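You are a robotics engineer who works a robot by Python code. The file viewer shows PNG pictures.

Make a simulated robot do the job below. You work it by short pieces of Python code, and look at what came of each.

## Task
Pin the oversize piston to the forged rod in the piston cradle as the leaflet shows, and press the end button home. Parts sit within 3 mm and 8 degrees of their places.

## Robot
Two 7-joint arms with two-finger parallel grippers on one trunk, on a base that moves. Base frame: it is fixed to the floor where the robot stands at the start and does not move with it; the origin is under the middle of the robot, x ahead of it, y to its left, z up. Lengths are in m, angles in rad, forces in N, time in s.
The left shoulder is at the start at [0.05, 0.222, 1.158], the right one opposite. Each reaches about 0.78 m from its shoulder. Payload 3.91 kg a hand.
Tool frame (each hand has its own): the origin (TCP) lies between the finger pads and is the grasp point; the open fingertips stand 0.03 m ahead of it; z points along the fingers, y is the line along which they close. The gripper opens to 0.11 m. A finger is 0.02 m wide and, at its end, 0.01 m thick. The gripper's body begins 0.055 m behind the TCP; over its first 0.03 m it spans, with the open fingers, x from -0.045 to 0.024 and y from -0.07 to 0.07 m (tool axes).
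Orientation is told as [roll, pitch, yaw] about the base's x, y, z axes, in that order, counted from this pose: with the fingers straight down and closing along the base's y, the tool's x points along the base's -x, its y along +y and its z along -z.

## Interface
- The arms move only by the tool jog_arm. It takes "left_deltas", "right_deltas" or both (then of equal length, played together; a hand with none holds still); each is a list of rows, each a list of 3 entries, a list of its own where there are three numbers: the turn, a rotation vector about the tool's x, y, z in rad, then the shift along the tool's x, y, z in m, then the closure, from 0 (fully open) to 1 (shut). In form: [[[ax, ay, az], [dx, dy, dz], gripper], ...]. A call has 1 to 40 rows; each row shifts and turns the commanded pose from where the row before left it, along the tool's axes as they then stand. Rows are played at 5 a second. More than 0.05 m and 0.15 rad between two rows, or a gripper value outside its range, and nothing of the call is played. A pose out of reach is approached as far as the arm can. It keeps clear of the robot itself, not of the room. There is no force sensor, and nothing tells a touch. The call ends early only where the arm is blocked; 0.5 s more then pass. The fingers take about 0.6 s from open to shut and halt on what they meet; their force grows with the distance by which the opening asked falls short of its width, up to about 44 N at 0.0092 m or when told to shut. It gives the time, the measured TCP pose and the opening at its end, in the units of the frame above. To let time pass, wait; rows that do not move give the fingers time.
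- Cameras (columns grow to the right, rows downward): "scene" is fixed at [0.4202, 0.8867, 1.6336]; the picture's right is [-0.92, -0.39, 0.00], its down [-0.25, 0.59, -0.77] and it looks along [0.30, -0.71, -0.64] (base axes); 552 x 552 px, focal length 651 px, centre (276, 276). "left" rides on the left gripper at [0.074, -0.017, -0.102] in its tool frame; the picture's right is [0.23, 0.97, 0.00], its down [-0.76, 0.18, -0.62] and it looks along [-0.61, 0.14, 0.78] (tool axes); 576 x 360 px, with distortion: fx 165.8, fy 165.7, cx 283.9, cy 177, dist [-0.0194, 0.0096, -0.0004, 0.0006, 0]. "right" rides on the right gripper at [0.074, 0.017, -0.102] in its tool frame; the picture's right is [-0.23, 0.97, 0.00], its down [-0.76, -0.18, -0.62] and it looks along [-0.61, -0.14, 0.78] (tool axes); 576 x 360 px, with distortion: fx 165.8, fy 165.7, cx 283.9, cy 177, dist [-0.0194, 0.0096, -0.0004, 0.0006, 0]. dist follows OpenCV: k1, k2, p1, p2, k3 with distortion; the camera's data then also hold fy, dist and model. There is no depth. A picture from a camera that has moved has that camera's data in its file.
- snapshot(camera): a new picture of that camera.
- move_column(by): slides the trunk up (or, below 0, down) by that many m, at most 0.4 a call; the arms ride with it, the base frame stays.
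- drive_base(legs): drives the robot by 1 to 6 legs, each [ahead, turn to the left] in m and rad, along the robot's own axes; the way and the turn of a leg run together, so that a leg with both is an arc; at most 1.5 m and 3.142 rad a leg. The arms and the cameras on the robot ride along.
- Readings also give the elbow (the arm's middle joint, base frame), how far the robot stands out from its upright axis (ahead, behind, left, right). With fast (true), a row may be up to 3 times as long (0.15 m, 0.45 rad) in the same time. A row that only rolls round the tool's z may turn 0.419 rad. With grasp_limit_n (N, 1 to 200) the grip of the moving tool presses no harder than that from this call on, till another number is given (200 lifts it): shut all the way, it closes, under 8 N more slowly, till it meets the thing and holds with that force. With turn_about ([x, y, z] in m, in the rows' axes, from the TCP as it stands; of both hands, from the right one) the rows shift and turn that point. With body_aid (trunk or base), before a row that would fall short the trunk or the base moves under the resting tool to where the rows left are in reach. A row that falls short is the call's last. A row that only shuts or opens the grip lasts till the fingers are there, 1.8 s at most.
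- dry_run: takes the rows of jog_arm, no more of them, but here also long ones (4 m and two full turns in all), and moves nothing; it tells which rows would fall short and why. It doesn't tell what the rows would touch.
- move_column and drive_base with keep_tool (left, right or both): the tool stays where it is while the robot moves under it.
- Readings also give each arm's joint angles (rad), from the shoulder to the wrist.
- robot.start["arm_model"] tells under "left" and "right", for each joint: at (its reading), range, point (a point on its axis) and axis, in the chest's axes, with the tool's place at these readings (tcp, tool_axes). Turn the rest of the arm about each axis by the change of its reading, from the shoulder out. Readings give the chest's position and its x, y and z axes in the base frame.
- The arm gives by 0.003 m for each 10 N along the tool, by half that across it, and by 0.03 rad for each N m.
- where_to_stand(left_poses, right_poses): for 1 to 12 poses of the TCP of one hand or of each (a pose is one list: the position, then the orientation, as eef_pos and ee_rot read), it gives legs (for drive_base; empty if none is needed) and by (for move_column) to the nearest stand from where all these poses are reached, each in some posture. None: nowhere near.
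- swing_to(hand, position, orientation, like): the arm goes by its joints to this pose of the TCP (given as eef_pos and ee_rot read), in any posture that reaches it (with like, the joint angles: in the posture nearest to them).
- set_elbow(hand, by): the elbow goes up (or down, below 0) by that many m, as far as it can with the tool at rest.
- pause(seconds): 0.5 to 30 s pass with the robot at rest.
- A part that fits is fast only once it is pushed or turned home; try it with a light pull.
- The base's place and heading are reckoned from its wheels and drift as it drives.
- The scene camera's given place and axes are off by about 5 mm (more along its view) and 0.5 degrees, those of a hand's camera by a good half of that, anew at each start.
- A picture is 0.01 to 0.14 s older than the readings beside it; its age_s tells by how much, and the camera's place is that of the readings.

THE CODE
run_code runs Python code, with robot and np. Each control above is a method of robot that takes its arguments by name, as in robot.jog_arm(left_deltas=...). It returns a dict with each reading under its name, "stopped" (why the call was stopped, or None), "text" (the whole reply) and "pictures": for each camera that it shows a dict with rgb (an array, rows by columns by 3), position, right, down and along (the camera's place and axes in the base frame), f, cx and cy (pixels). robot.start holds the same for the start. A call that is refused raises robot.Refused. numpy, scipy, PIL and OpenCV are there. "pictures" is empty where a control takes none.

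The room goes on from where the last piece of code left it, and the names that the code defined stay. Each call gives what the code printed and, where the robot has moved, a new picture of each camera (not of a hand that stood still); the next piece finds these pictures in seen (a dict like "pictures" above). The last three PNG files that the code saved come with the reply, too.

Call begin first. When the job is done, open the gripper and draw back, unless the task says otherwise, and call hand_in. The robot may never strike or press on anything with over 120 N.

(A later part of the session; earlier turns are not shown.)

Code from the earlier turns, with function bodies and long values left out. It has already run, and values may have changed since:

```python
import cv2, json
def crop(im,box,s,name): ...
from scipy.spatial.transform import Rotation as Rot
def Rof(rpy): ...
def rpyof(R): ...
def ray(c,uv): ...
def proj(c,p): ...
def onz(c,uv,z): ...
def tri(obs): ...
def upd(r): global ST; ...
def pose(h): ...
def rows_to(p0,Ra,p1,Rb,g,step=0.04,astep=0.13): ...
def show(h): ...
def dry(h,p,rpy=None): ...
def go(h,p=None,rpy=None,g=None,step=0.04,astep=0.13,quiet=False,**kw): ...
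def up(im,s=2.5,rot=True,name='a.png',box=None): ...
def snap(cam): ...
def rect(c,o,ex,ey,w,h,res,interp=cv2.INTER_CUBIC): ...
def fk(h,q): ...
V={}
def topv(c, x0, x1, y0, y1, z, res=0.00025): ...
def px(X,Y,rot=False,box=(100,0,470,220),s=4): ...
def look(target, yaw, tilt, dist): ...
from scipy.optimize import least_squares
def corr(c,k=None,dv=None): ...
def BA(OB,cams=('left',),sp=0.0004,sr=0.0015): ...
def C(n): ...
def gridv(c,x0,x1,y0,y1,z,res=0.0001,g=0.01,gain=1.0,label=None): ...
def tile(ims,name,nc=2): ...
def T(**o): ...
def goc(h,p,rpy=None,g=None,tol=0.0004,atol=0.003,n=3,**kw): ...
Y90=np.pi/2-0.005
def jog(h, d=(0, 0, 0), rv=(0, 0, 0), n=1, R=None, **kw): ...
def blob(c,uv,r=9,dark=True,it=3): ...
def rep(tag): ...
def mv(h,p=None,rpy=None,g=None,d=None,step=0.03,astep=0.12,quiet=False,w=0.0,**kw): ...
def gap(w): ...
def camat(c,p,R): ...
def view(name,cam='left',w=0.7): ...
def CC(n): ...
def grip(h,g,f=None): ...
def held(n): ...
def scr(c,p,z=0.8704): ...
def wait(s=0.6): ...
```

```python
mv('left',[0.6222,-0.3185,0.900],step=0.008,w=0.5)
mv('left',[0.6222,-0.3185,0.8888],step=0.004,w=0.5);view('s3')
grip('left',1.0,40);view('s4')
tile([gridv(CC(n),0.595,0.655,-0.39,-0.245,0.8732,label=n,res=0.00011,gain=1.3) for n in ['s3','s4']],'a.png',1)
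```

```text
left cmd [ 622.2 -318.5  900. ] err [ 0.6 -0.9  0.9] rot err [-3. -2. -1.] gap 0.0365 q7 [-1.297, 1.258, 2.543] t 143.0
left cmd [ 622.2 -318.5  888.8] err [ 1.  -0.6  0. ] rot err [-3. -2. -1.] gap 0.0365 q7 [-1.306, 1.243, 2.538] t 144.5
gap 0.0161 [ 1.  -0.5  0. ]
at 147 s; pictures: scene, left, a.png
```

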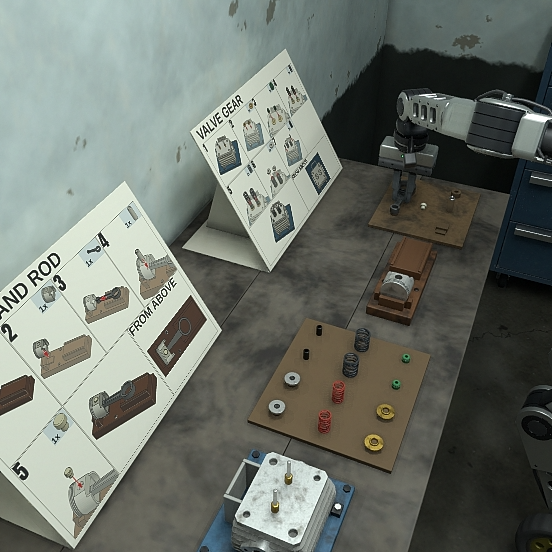

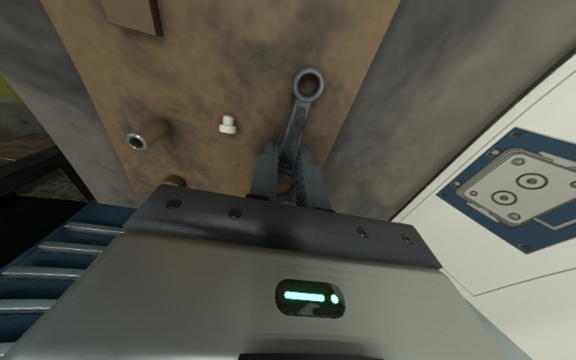

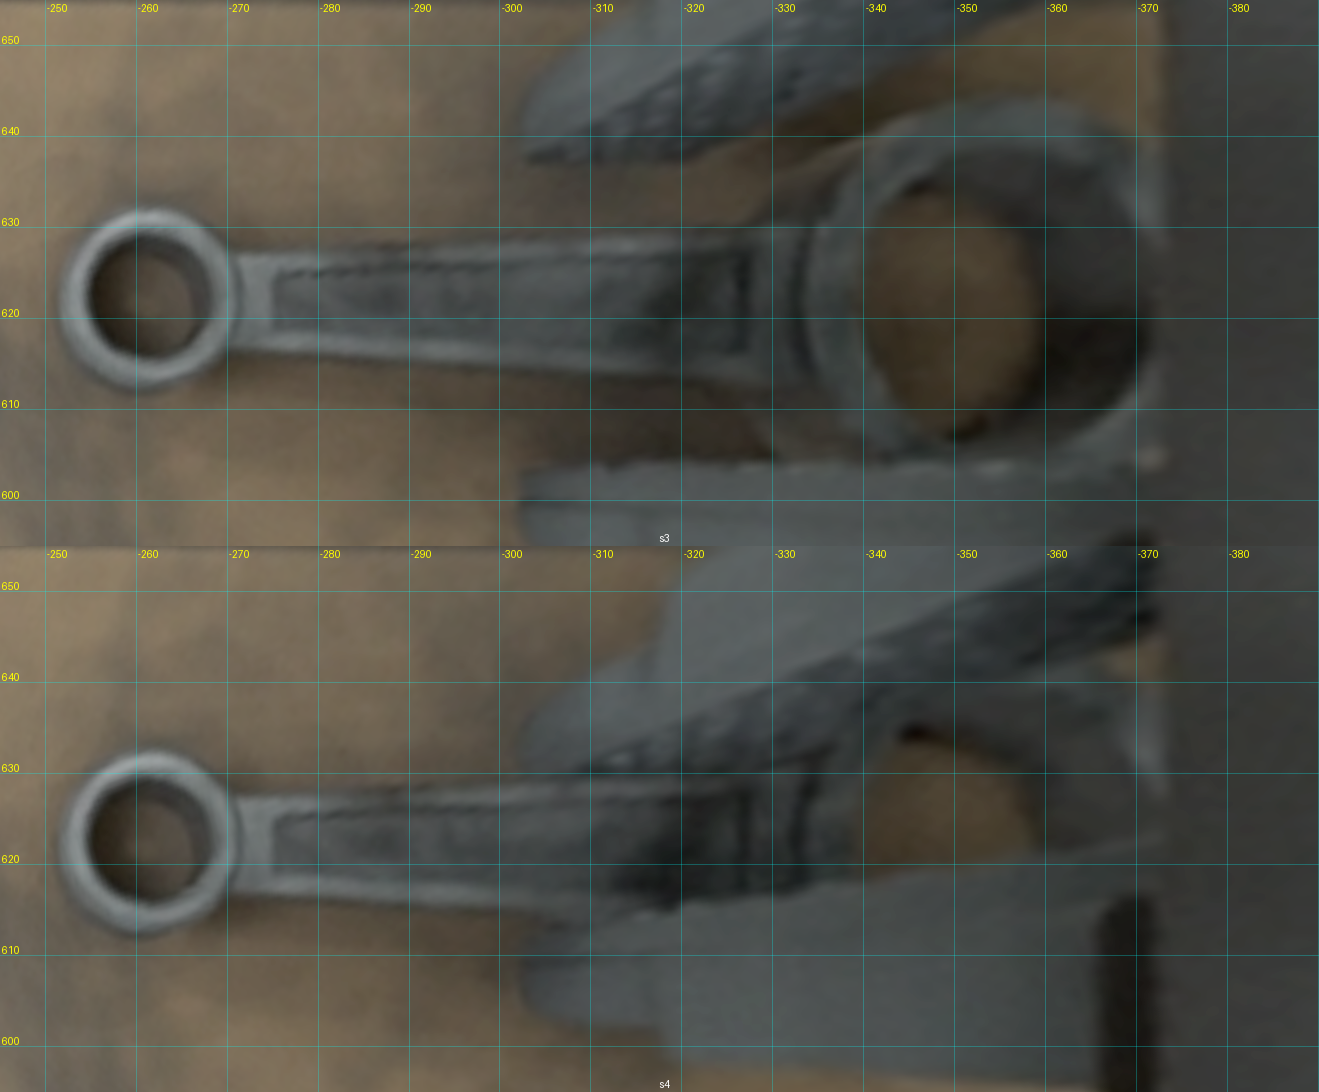

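```python
def ringfit(c,p,z,r0,r1,bright=True,show=False):
    # centre of a bright ring (radii r0..r1) on plane z near p
    res=0.0001;h=r1+0.005;im=topv(c,p[0]-h,p[0]+h,p[1]-h,p[1]+h,z,res).astype(np.float32).mean(2)
    m=int((r1+0.002)/res);yy,xx=np.mgrid[-m:m+1,-m:m+1];rr=np.hypot(xx,yy)*res
    t=cv2.GaussianBlur(((rr>r0)&(rr<r1)).astype(np.float32),(0,0),5)
    if not bright:t=-t
    s=cv2.matchTemplate(im,t,cv2.TM_CCOEFF_NORMED);_,mx,_,l=cv2.minMaxLoc(s)
    return np.array([p[0]+h-(l[1]+m)*res,p[1]+h-(l[0]+m)*res,z]),round(mx,2)
def inhand(n):
    c=CC(n);p,R=V[n]['cmd'];q,s=ringfit(c,p+[0.0002,0.0571,0],p[2]-0.0156,0.0068,0.0093);print(n,'small end rel',np.round((q-p)*1000,1),s,'px',np.round(proj(c,q),2));return q
inhand('s3');inhand('s4')
mv('left',d=[0,0,0.015],step=0.004,quiet=True);mv('left',d=[0,0,0.05],step=0.015);view('s5');inhand('s5')
mv('left',[0.549,-0.080,0.954],step=0.02,w=0.5);view('s6');inhand('s6')
mv('left',[0.549,-0.080,0.930],step=0.008,w=0.5);view('s7');inhand('s7')
tile([gridv(CC('s7'),0.510,0.590,-0.14,0.035,z,gain=1.3,res=0.00013) for z in (0.887,0.9165)],'a.png',1)
```

```text
s3 small end rel [  0.3  57.2 -15.6] 0.65 px [307.95  85.03]
s4 small end rel [  0.6  57.2 -15.6] 0.66 px [308.4   85.15]
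left cmd [ 622.2 -318.5  953.8] err [-0.5 -1.3  0.7] rot err [-3. -2. -1.] gap 0.0161 q7 [-1.222, 1.337, 2.541] t 149.7
s5 small end rel [  0.9  57.2 -15.6] 0.5 px [308.85  85.27]
left cmd [549. -80. 954.] err [ 1.6 -1.6  0.6] rot err [-3. -2. -1.] gap 0.0161 q7 [-1.419, 1.321, 2.447] t 154.1
s6 small end rel [  0.9  57.1 -15.6] 0.66 px [308.8   85.45]
left cmd [549. -80. 930.] err [ 0.2 -1.5 -0.2] rot err [-3. -2. -1.] gap 0.0161 q7 [-1.452, 1.267, 2.454] t 156.3
s7 small end rel [  0.8  57.1 -15.6] 0.69 px [308.65  85.41]
at 157 s; pictures: scene, left, a.png
```

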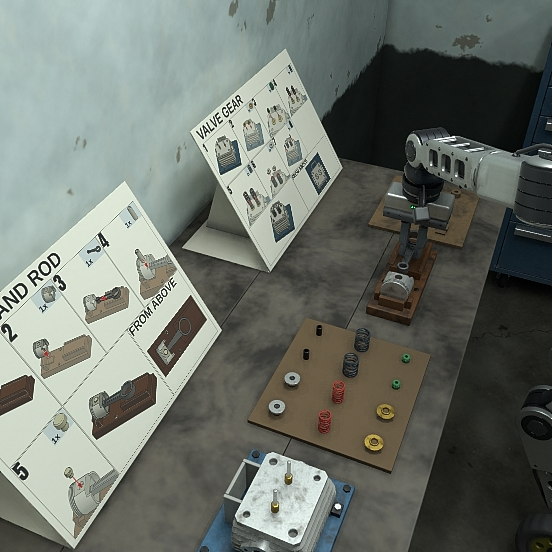

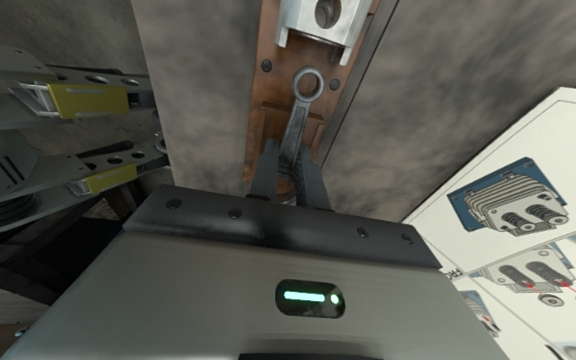

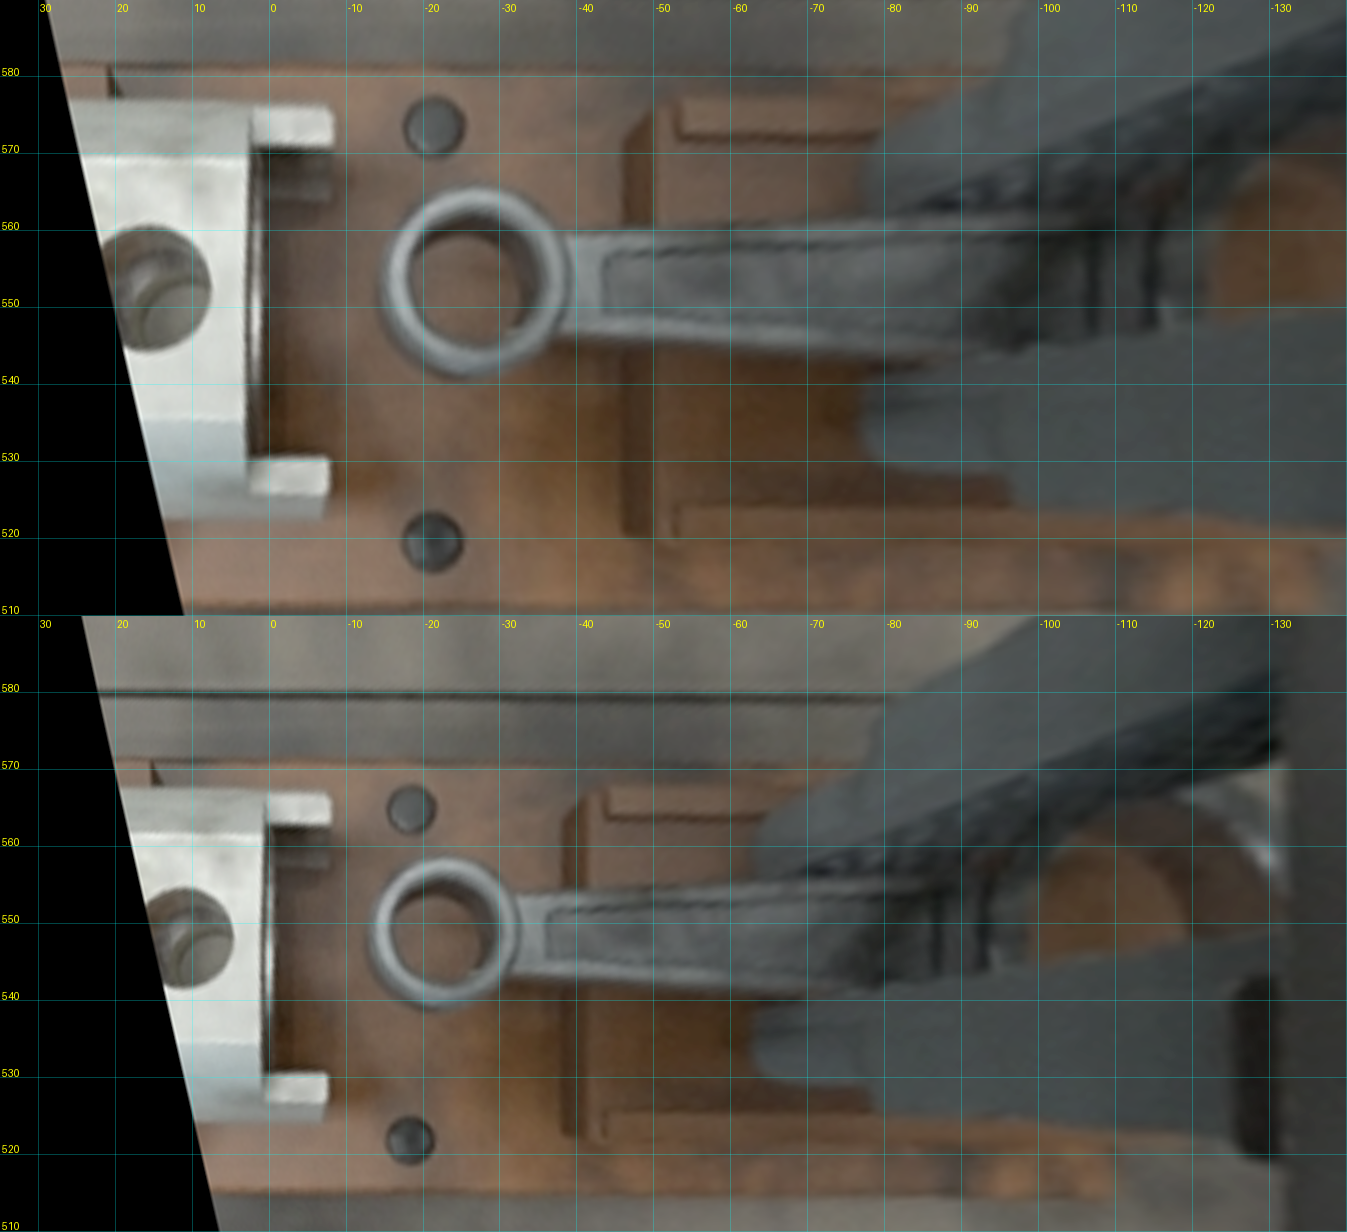

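```python
def hp(c):
    g=cv2.cvtColor(c['rgb'],cv2.COLOR_RGB2GRAY).astype(np.float32)+4
    g=np.log(cv2.GaussianBlur(g,(0,0),0.8));g=g-cv2.GaussianBlur(g,(0,0),6)
    return np.clip(128+g*400,0,255).astype(np.uint8)
def zmap(p):
    x,y=p[0],p[1]
    if 0.512<x<0.587 and -0.145<y<0.05: return 0.887 if (0.522<x<0.576 and y<-0.05) else 0.869
    if 0.468<x<0.663 and -0.42<y<-0.205: return 0.8565
    return 0.8505
def track(ref,cur):
    # real shift and turn of the hand from view ref to view cur, from the pictures alone
    c0=CC(ref);c1=CC(cur);a,b=hp(V[ref]),hp(V[cur]);m=np.zeros(a.shape,np.uint8);m[8:175,8:-8]=255;m[115:,225:350]=0;m[60:,280:335]=0
    if V[ref]['gap']>0.045:m[115:,140:400]=0
    f=cv2.goodFeaturesToTrack(a,400,0.002,7,mask=m,blockSize=7).reshape(-1,2)
    Pw=[];F=[]
    for uv in f:
        q=onz(c0,uv,0.869)
        if ray(c0,uv)[1][2]>-0.3:continue
        if 0.515<q[0]<0.585 and -0.012<q[1]<0.05:continue
        z=zmap(q);q=onz(c0,uv,z)
        if 0.425<q[0]<0.78 and -0.44<q[1]<0.3:Pw.append(q);F.append(uv)
    Pw=np.array(Pw);F=np.array(F,np.float32);g=proj(c1,Pw).astype(np.float32)
    g,st,er=cv2.calcOpticalFlowPyrLK(a,b,F.reshape(-1,1,2),g.reshape(-1,1,2),winSize=(15,15),maxLevel=1,flags=cv2.OPTFLOW_USE_INITIAL_FLOW,criteria=(3,50,0.003));g=g.reshape(-1,2);ok=st.ravel()>0
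    p,R=V[cur]['cmd']
    def f_(x): return ((proj(camat(V[cur],p+x[:3],Rot.from_rotvec(x[3:]).as_matrix()@R),Pw[ok])-g[ok])/0.15).ravel()
    s=least_squares(f_,np.zeros(6),x_scale=1e-3,loss='cauchy')
    print(' ',cur,'cmd',np.round(p*1000,1),'real-cmd',np.round(s.x[:3]*1000,2),'rot',np.round(s.x[3:]*1000,1),'n',ok.sum(),'med',np.round(np.median(abs(s.fun))*0.15,2));return s.x
mv('left',[0.5474,-0.078,0.9245],step=0.004,w=0.5);view('s8');inhand('s8')
for z in (0.9225,0.921,0.9198,0.9186,0.9174):
    mv('left',[0.5474,-0.078,z],w=0.5);n='u%d'%round(z*1e4);view(n);e=track('s8',n);inhand(n)
    if e[2]>0.0013:break
```

```text
left cmd [547.4 -78.  924.5] err [ 0.5 -1.9 -1. ] rot err [-3. -2. -1.] gap 0.0161 q7 [-1.463, 1.255, 2.454] t 158.3
s8 small end rel [  0.8  57.1 -15.6] 0.72 px [308.65  85.41]
left cmd [547.4 -78.  922.5] err [ 1.3 -1.2 -0.5] rot err [-3. -2. -1.] gap 0.0161 q7 [-1.466, 1.25, 2.456] t 160.2
  u9225 cmd [547.4 -78.  922.5] real-cmd [0.02 0.15 0.06] rot [ 0.2  0.5 -0.1] n 179 med 0.08
u9225 small end rel [  0.8  57.1 -15.6] 0.73 px [308.65  85.41]
left cmd [547.4 -78.  921. ] err [ 1.  -0.6  0.1] rot err [-3. -2. -1.] gap 0.0161 q7 [-1.468, 1.246, 2.456] t 161.8
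  u9210 cmd [547.4 -78.  921. ] real-cmd [0.07 0.23 0.12] rot [-0.4  0.3 -0.2] n 179 med 0.09
u9210 small end rel [  0.7  57.1 -15.6] 0.73 px [308.5   85.37]
left cmd [547.4 -78.  919.8] err [ 0.1 -1.  -1.6] rot err [-3. -2. -1.] gap 0.0161 q7 [-1.47, 1.244, 2.456] t 163.5
  u9198 cmd [547.4 -78.  919.8] real-cmd [ 0.07  0.26 -0.09] rot [-0.7  0.2  0. ] n 179 med 0.11
u9198 small end rel [  0.7  57.1 -15.6] 0.73 px [308.5   85.37]
left cmd [547.4 -78.  918.6] err [ 0.  -2.1  0.3] rot err [-3. -2. -1.] gap 0.0161 q7 [-1.471, 1.241, 2.457] t 165.2
  u9186 cmd [547.4 -78.  918.6] real-cmd [-0.29  0.1   0.06] rot [-0.7  0.3  0.1] n 179 med 0.13
u9186 small end rel [  0.8  57.1 -15.6] 0.72 px [308.65  85.41]
left cmd [547.4 -78.  917.4] err [ 2.1 -0.2  0.6] rot err [-3. -2. -1.] gap 0.0161 q7 [-1.473, 1.239, 2.457] t 166.7
  u9174 cmd [547.4 -78.  917.4] real-cmd [-0.18  0.14  0.51] rot [-0.3  0.7 -0.2] n 179 med 0.12
u9174 small end rel [  0.7  57.1 -15.6] 0.72 px [308.5   85.37]
at 167 s; pictures: scene, left
```

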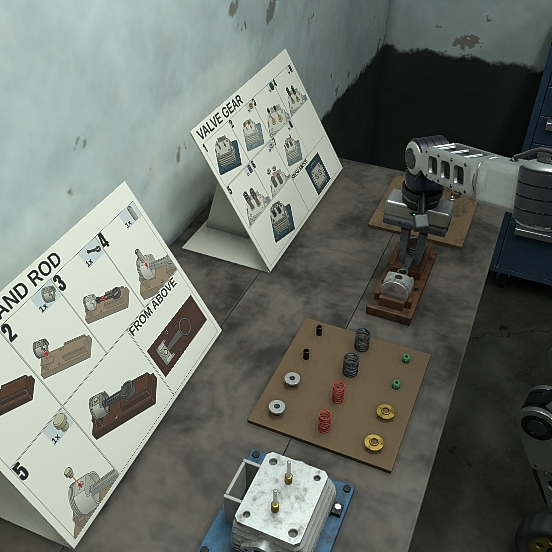

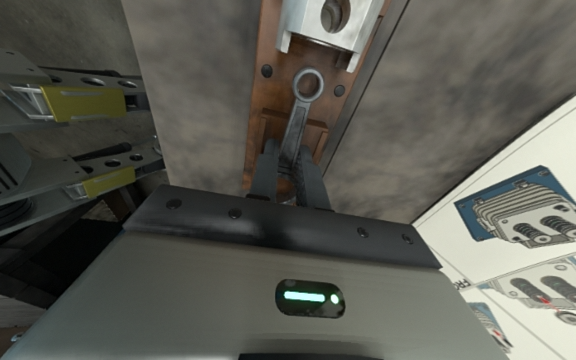

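```python
mv('left',[0.5474,-0.078,0.9163],w=0.5);view('u1');e=track('s8','u1');inhand('u1')
if e[2]>0.001:
    zc=0.9163+e[2]-0.0001+0.0004;print(zc)
    mv('left',[0.5474,-0.076,zc],w=0.5);view('u2');track('s8','u2');inhand('u2')
    mv('left',[0.5474,-0.069,zc],step=0.003,w=0.5);view('u3');track('u2','u3');inhand('u3')
    tile([gridv(CC('u3'),0.520,0.580,-0.06,0.030,z,gain=1.3,res=0.0001) for z in (0.903,0.9165)],'a.png',1)
```

```text
left cmd [547.4 -78.  916.3] err [ 2.1 -0.3  1.5] rot err [-1.  0. -1.] gap 0.0161 q7 [-1.471, 1.239, 2.456] t 168.3
  u1 cmd [547.4 -78.  916.3] real-cmd [-0.11  0.08  1.31] rot [ 0.6  1.  -0.1] n 179 med 0.12
u1 small end rel [  0.7  57.1 -15.6] 0.72 px [308.5   85.37]
0.9179077533695089
left cmd [547.4 -76.  917.9] err [ 0.5 -0.4  0.3] rot err [-2. -3. -1.] gap 0.0161 q7 [-1.473, 1.243, 2.452] t 170.2
  u2 cmd [547.4 -76.  917.9] real-cmd [-0.49  0.08  0.49] rot [-0.   0.2 -0.1] n 179 med 0.1
u2 small end rel [  0.7  57.1 -15.6] 0.74 px [308.5   85.37]
left cmd [547.4 -69.  917.9] err [-0.1 -1.1  0.1] rot err [-2. -5. -1.] gap 0.0161 q7 [-1.477, 1.248, 2.435] t 172.2
  u3 cmd [547.4 -69.  917.9] real-cmd [-0.14  0.07 -0.19] rot [-2. -1. -0.] n 178 med 0.12
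u3 small end rel [  0.7  57.  -15.6] 0.75 px [308.45  85.54]
at 173 s; pictures: scene, left, a.png
```

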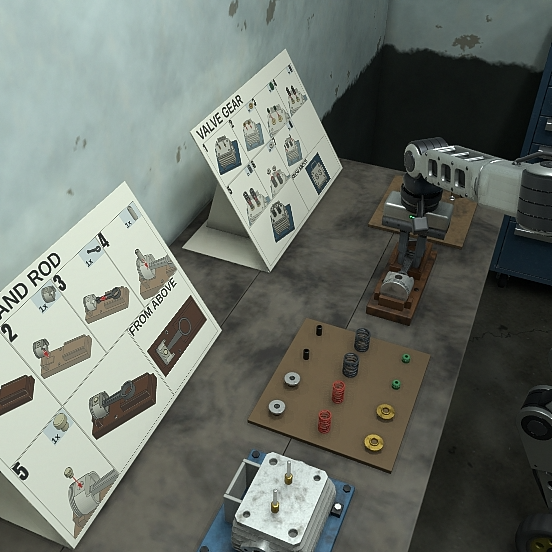

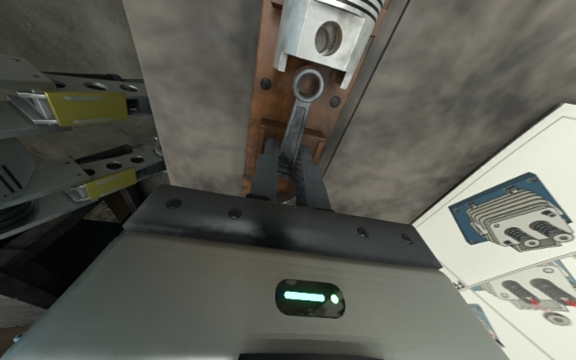

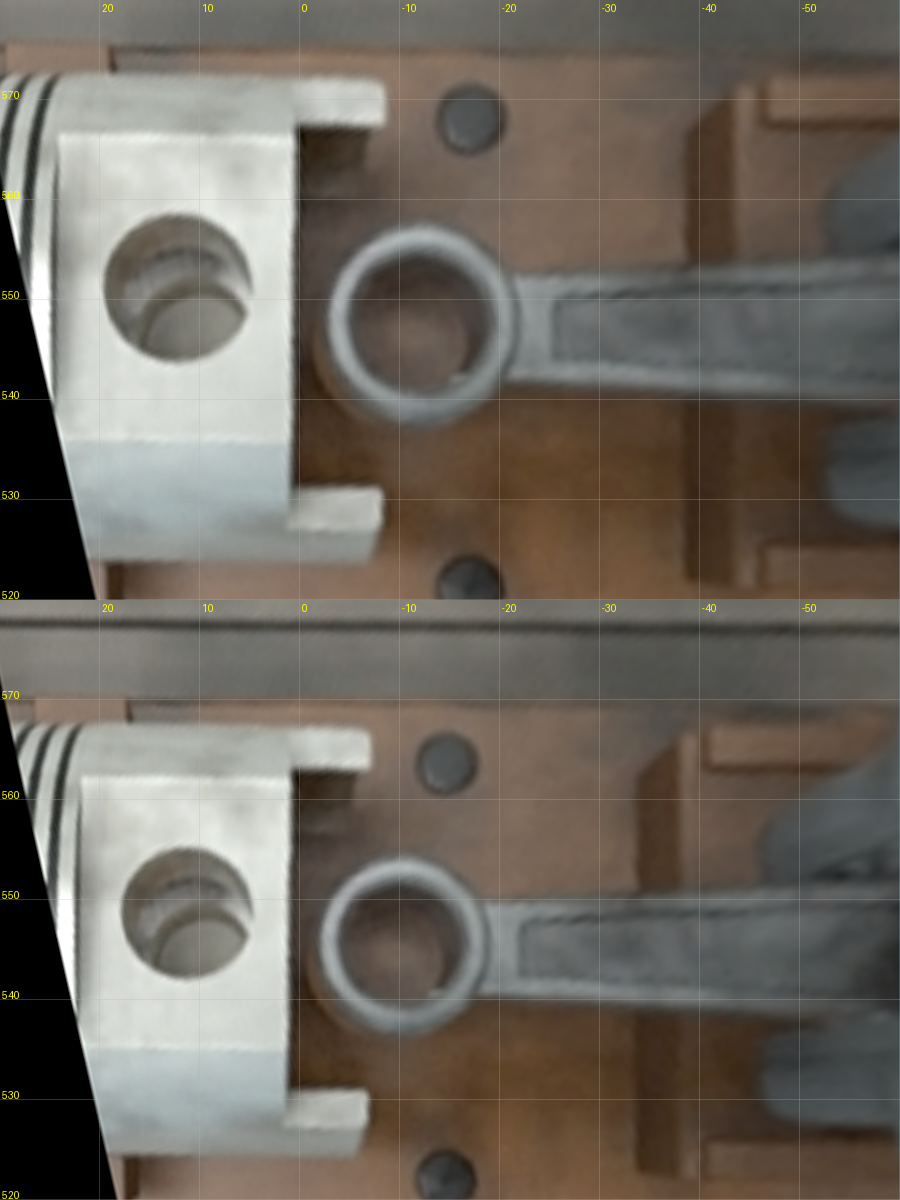

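```python
def borefit(n,z=0.9165,p=(0.5487,0.0112)):
    c=CC(n);res=0.0001;h=0.012;im=topv(c,p[0]-h,p[0]+h,p[1]-h,p[1]+h,z,res).astype(np.float32).mean(2)
    im=cv2.GaussianBlur(im,(0,0),1.5);cx=cy=h/res
    for it in range(3):
        pts=[]
        for a in np.linspace(0,2*np.pi,60,endpoint=False):
            r=np.arange(48,85,0.5);v=cv2.remap(im,(cx+r*np.cos(a)).astype(np.float32)[None],(cy+r*np.sin(a)).astype(np.float32)[None],cv2.INTER_LINEAR)[0]
            k=np.argmax(np.gradient(v));pts.append([cx+r[k]*np.cos(a),cy+r[k]*np.sin(a)])
        pts=np.array(pts);s=least_squares(lambda x:np.hypot(pts[:,0]-x[0],pts[:,1]-x[1])-x[2],[cx,cy,65],loss='cauchy');cx,cy,rr=s.x
    q=np.array([p[0]+h-cy*res,p[1]+h-cx*res,z]);print('  bore',n,np.round(q*1000,2),'dia',round(rr*0.2,2));return q
mv('left',[0.548,-0.0675,0.9186],w=0.5);view('u4');track('u3','u4');borefit('u4')
for y in (-0.0655,-0.0635,-0.0615,-0.058):
    mv('left',[0.548,y,0.9186],w=0.5,step=0.002);n='v%d'%round(-y*1e4);view(n);e=track('u4',n);borefit(n)
    if abs(e[1])>0.001:break
tile([gridv(CC(n),0.520,0.580,-0.06,0.030,z,gain=1.3,res=0.0001) for z in (0.903,0.9165)],'a.png',1)
```

```text
left cmd [548.  -67.5 918.6] err [-0.2 -0.8 -0.9] rot err [-2. -5. -1.] gap 0.0161 q7 [-1.477, 1.25, 2.429] t 173.9
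  u4 cmd [548.  -67.5 918.6] real-cmd [-0.03 -0.13 -0.14] rot [-0.2 -0.3  0.1] n 167 med 0.1
  bore u4 [548.76  11.46 916.5 ] dia 13.2
left cmd [548.  -65.5 918.6] err [ 1.  -1.6 -0.5] rot err [-2. -5. -1.] gap 0.0161 q7 [-1.477, 1.248, 2.424] t 175.7
  v655 cmd [548.  -65.5 918.6] real-cmd [ 0.57 -0.74 -0.49] rot [ 0.2 -0.   0.1] n 174 med 0.09
  bore v655 [548.27  12.16 916.5 ] dia 13.29
left cmd [548.  -63.5 918.6] err [ 1.3 -1.6 -0.5] rot err [-2. -5. -1.] gap 0.0161 q7 [-1.475, 1.265, 2.417] t 177.7
  v635 cmd [548.  -63.5 918.6] real-cmd [ 0.72 -0.47 -0.42] rot [-0.3 -0.6 -0.1] n 174 med 0.1
  bore v635 [548.28  14.04 916.5 ] dia 13.31
left cmd [548.  -61.5 918.6] err [ 0.2 -1.  -1.7] rot err [-2. -5. -1.] gap 0.0161 q7 [-1.477, 1.267, 2.414] t 179.6
  v615 cmd [548.  -61.5 918.6] real-cmd [-0.13 -0.18  0.04] rot [-1.4 -0.6  0. ] n 174 med 0.13
  bore v615 [548.75  11.39 916.5 ] dia 13.01
left cmd [548.  -58.  918.6] err [ 1.  -2.2 -1.4] rot err [-2. -5.  1.] gap 0.0161 q7 [-1.477, 1.269, 2.402] t 181.5
  v580 cmd [548.  -58.  918.6] real-cmd [ 0.56 -0.05 -0.13] rot [-3.  -1.4  0.5] n 174 med 0.17
  bore v580 [546.3  11.7 916.5] dia 14.47
at 182 s; pictures: scene, left, a.png
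```

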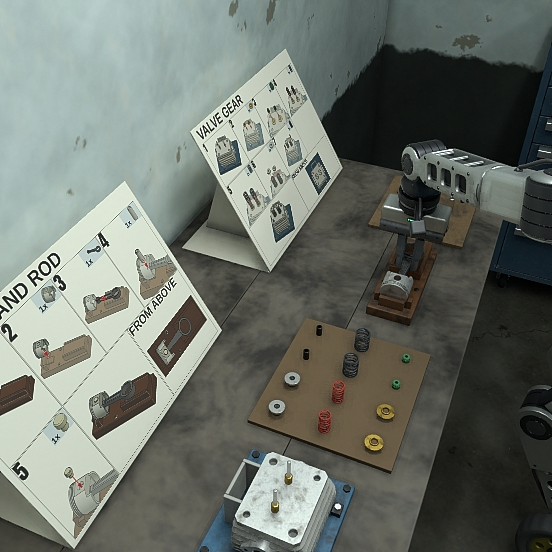

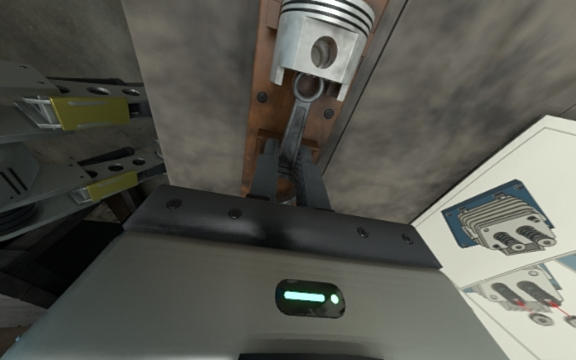

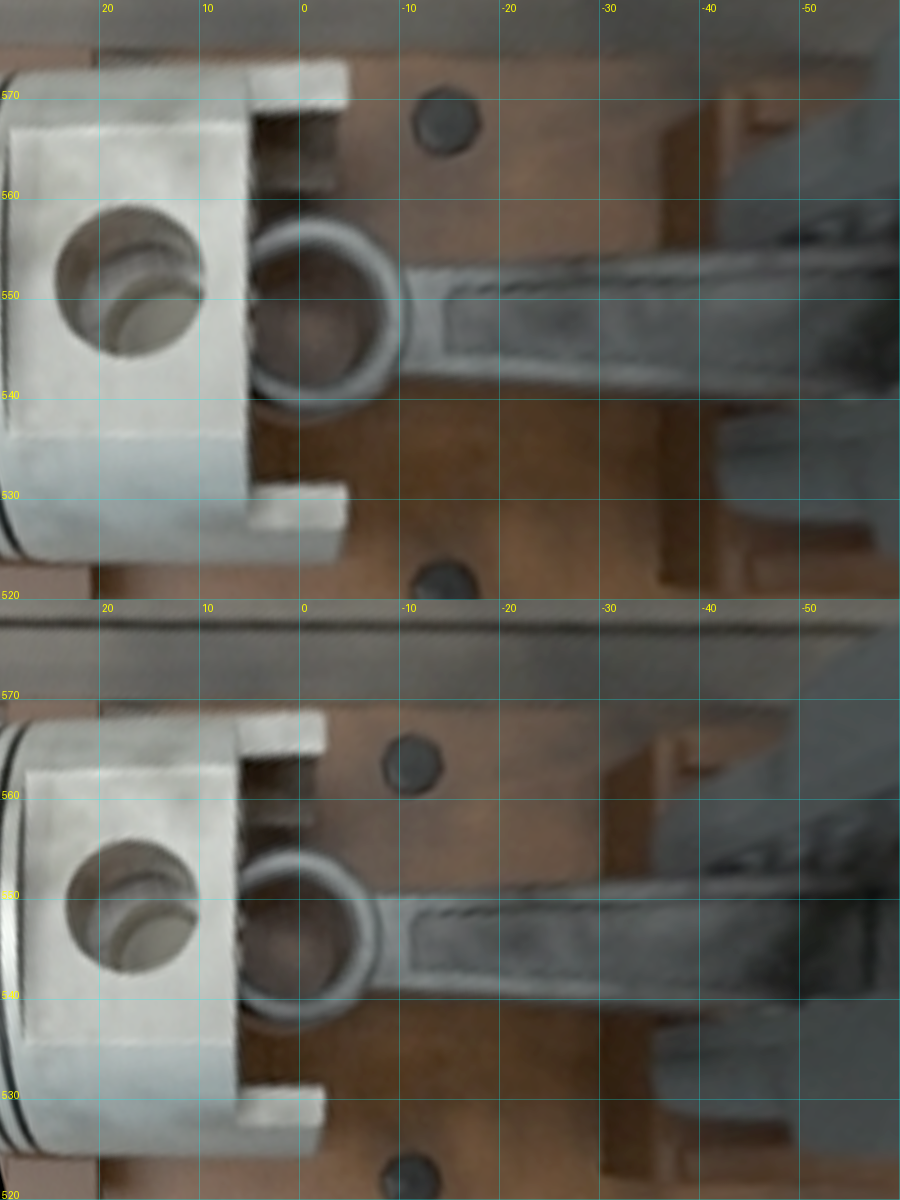

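```python
mv('left',[0.548,-0.070,0.9186],w=0.5,step=0.0015);view('w1');track('u4','w1');borefit('w1');inhand('w1')
tile([gridv(CC(n),0.520,0.580,-0.03,0.035,0.9165,gain=1.3,res=0.00013,label=n) for n in ('u4','v655','v635','v615','v580','w1')],'a.png',3)
```

```text
left cmd [548.  -70.  918.6] err [-0.2 -0.9 -0.5] rot err [-2. -5. -1.] gap 0.0161 q7 [-1.475, 1.264, 2.435] t 184.7
  w1 cmd [548.  -70.  918.6] real-cmd [ 0.    0.4  -0.37] rot [-0.4  0.1 -0.2] n 173 med 0.11
  bore w1 [549.   11.2 916.5] dia 13.26
w1 small end rel [  0.7  57.  -15.6] 0.75 px [308.45  85.54]
at 185 s; pictures: scene, left, a.png
```

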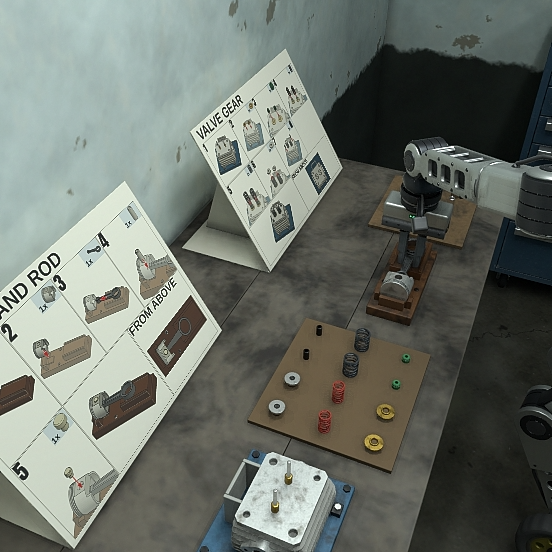

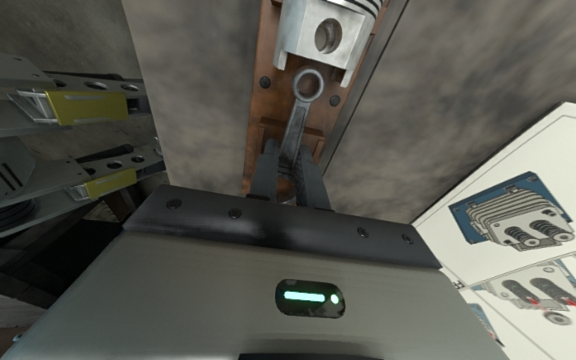

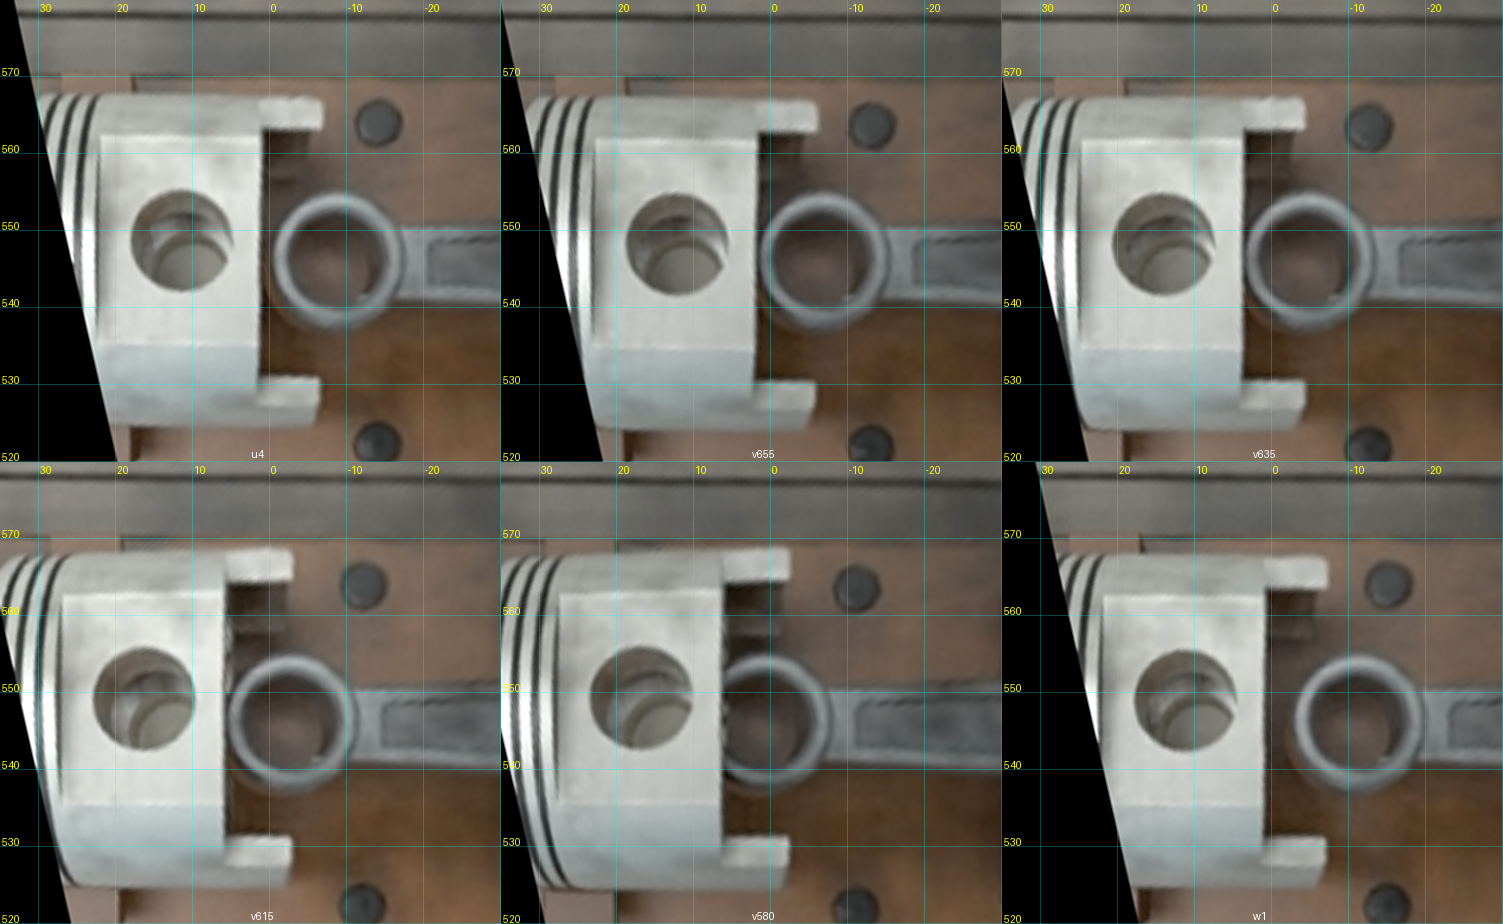

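```python
mv('left',[0.548,-0.074,0.9182],w=0.5,step=0.002);view('w2');track('u4','w2');inhand('w2')
grip('left',gap(0.023));view('w3');track('w2','w3');inhand('w3')
mv('left',d=[0,0,0.035],step=0.008,w=0.5);view('w4')
tile([gridv(CC(n),0.515,0.585,-0.14,0.02,0.9026,gain=1.3,res=0.00014,label=n) for n in ('w2','w3','w4')],'a.png',1)
```

```text
left cmd [548.  -74.  918.2] err [ 0.  -1.5  0.3] rot err [-2. -5. -1.] gap 0.0161 q7 [-1.475, 1.264, 2.445] t 186.8
  w2 cmd [548.  -74.  918.2] real-cmd [-0.28  0.42  0.61] rot [0.4 0.6 0. ] n 170 med 0.12
w2 small end rel [  0.7  57.1 -15.6] 0.75 px [308.5   85.37]
gap 0.0232 [ 0.1 -1.4  0.3]
  w3 cmd [548.  -74.  918.2] real-cmd [ 0.05 -0.06 -0.02] rot [ 0.1 -0.   0. ] n 183 med 0.06
w3 small end rel [ -0.8  58.8 -15.6] 0.74 px [307.07  81.82]
left cmd [548.  -74.  953.2] err [ 0.4 -0.9  0.2] rot err [-2. -5. -1.] gap 0.0232 q7 [-1.442, 1.333, 2.44] t 191.7
at 192 s; pictures: scene, left, a.png
```

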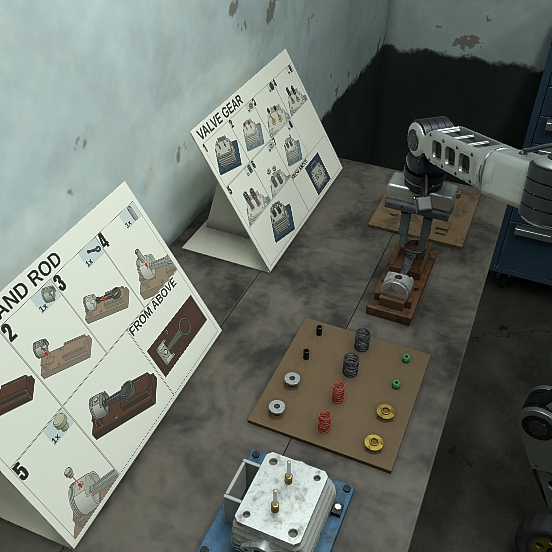

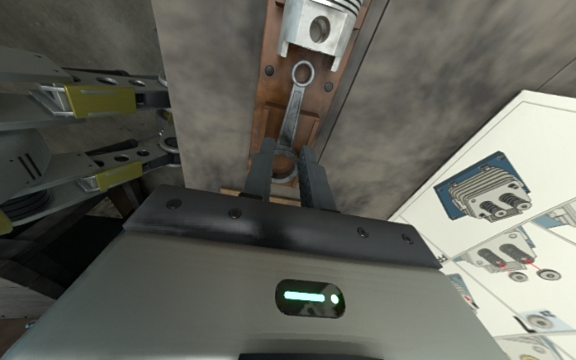

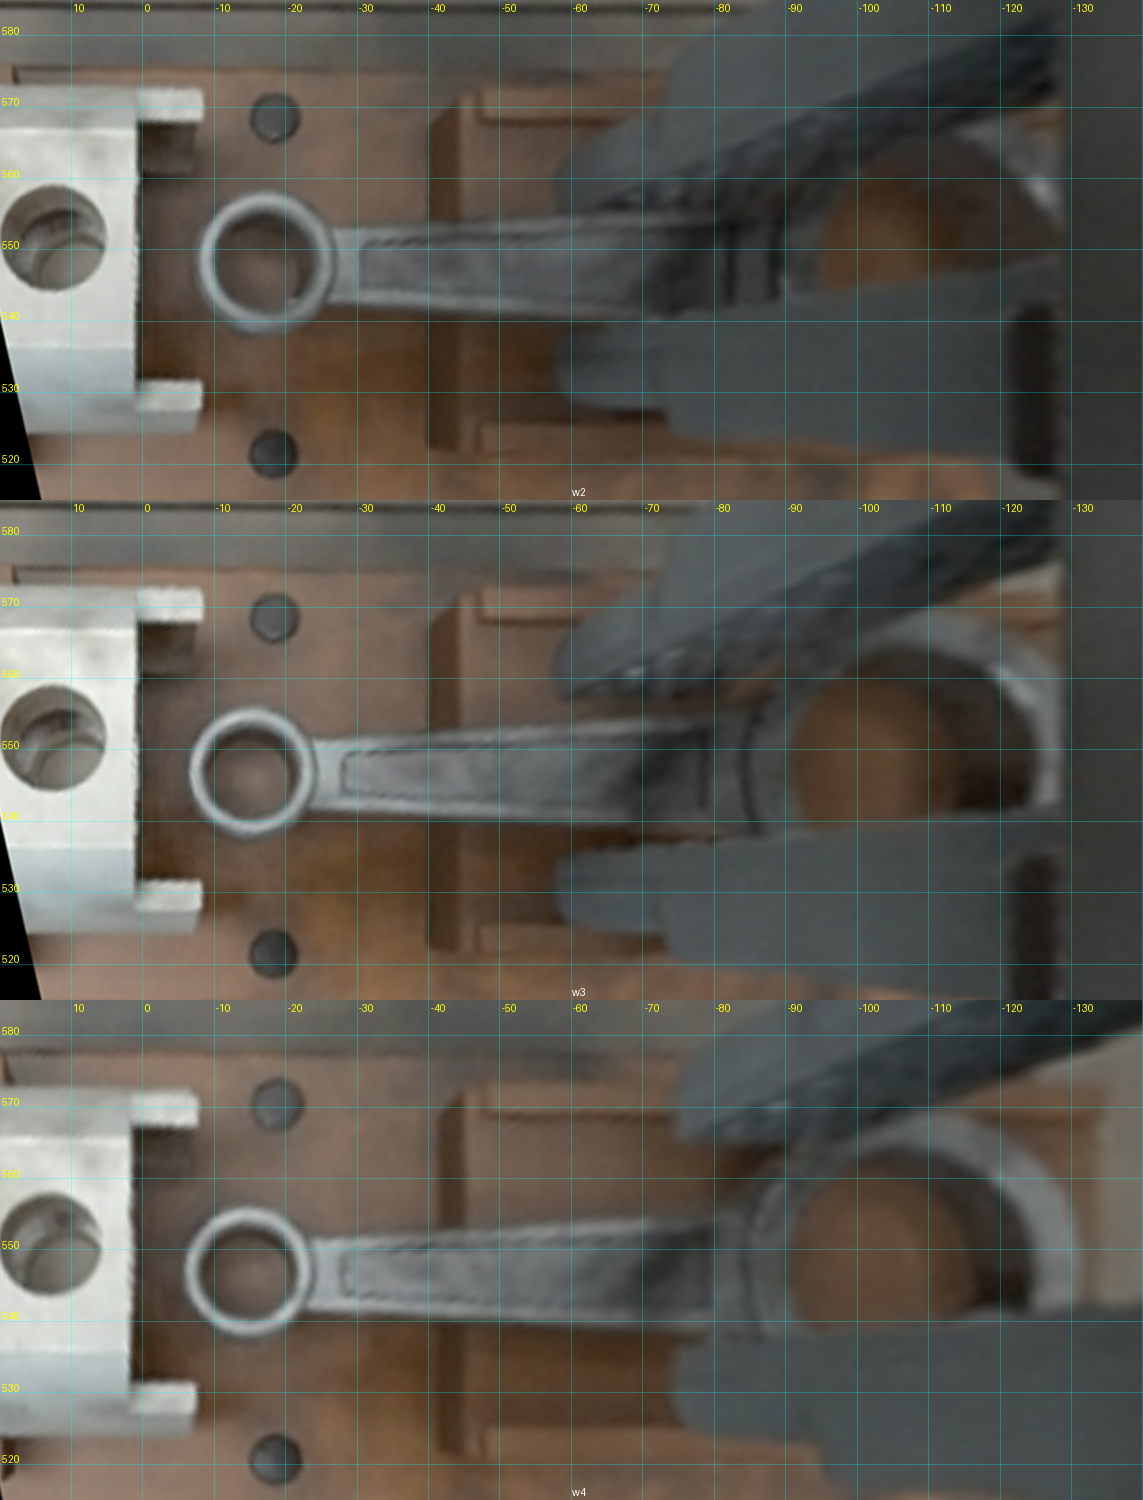

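```python
mv('left',[0.53,-0.05,0.975],[0,0,np.pi],g=gap(0.07),quiet=True)
mv('left',[0.50,-0.04,0.955],w=0.5);view('x1')
mv('left',[0.55,-0.05,0.975],[0,0,Y90],quiet=True)
mv('left',[0.55,-0.03,0.96],w=0.5);view('x2')
mv('left',[0.55,-0.04,0.975],[0,0,0],quiet=True,g=0)
mv('left',[0.555,-0.035,0.955],[0,-0.5,0],w=0.5);view('x3')
for n,f in zip(['x1','x2','x3'],'abc'): up(V[n]['rgb'],box=(170,0,400,200),s=6,name=f+'.png',rot=False)
```

```text
left cmd [500. -40. 955.] err [ 0.1 -1.3  0.8] rot err [-5. -5.  3.] gap 0.0702 q7 [-1.518, 1.412, 0.883] t 196.8
left cmd [550. -30. 960.] err [ 1.1 -1.1 -0.3] rot err [-1. -3.  3.] gap 0.0702 q7 [-1.463, 1.407, -0.824] t 202.0
left cmd [555. -35. 955.] err [-0.1 -0.3  1.8] rot err [-2. -1.  1.] gap 0.11 q7 [-2.046, 1.134, -2.079] t 207.9
at 209 s; pictures: scene, left, a.png, b.png, c.png
```

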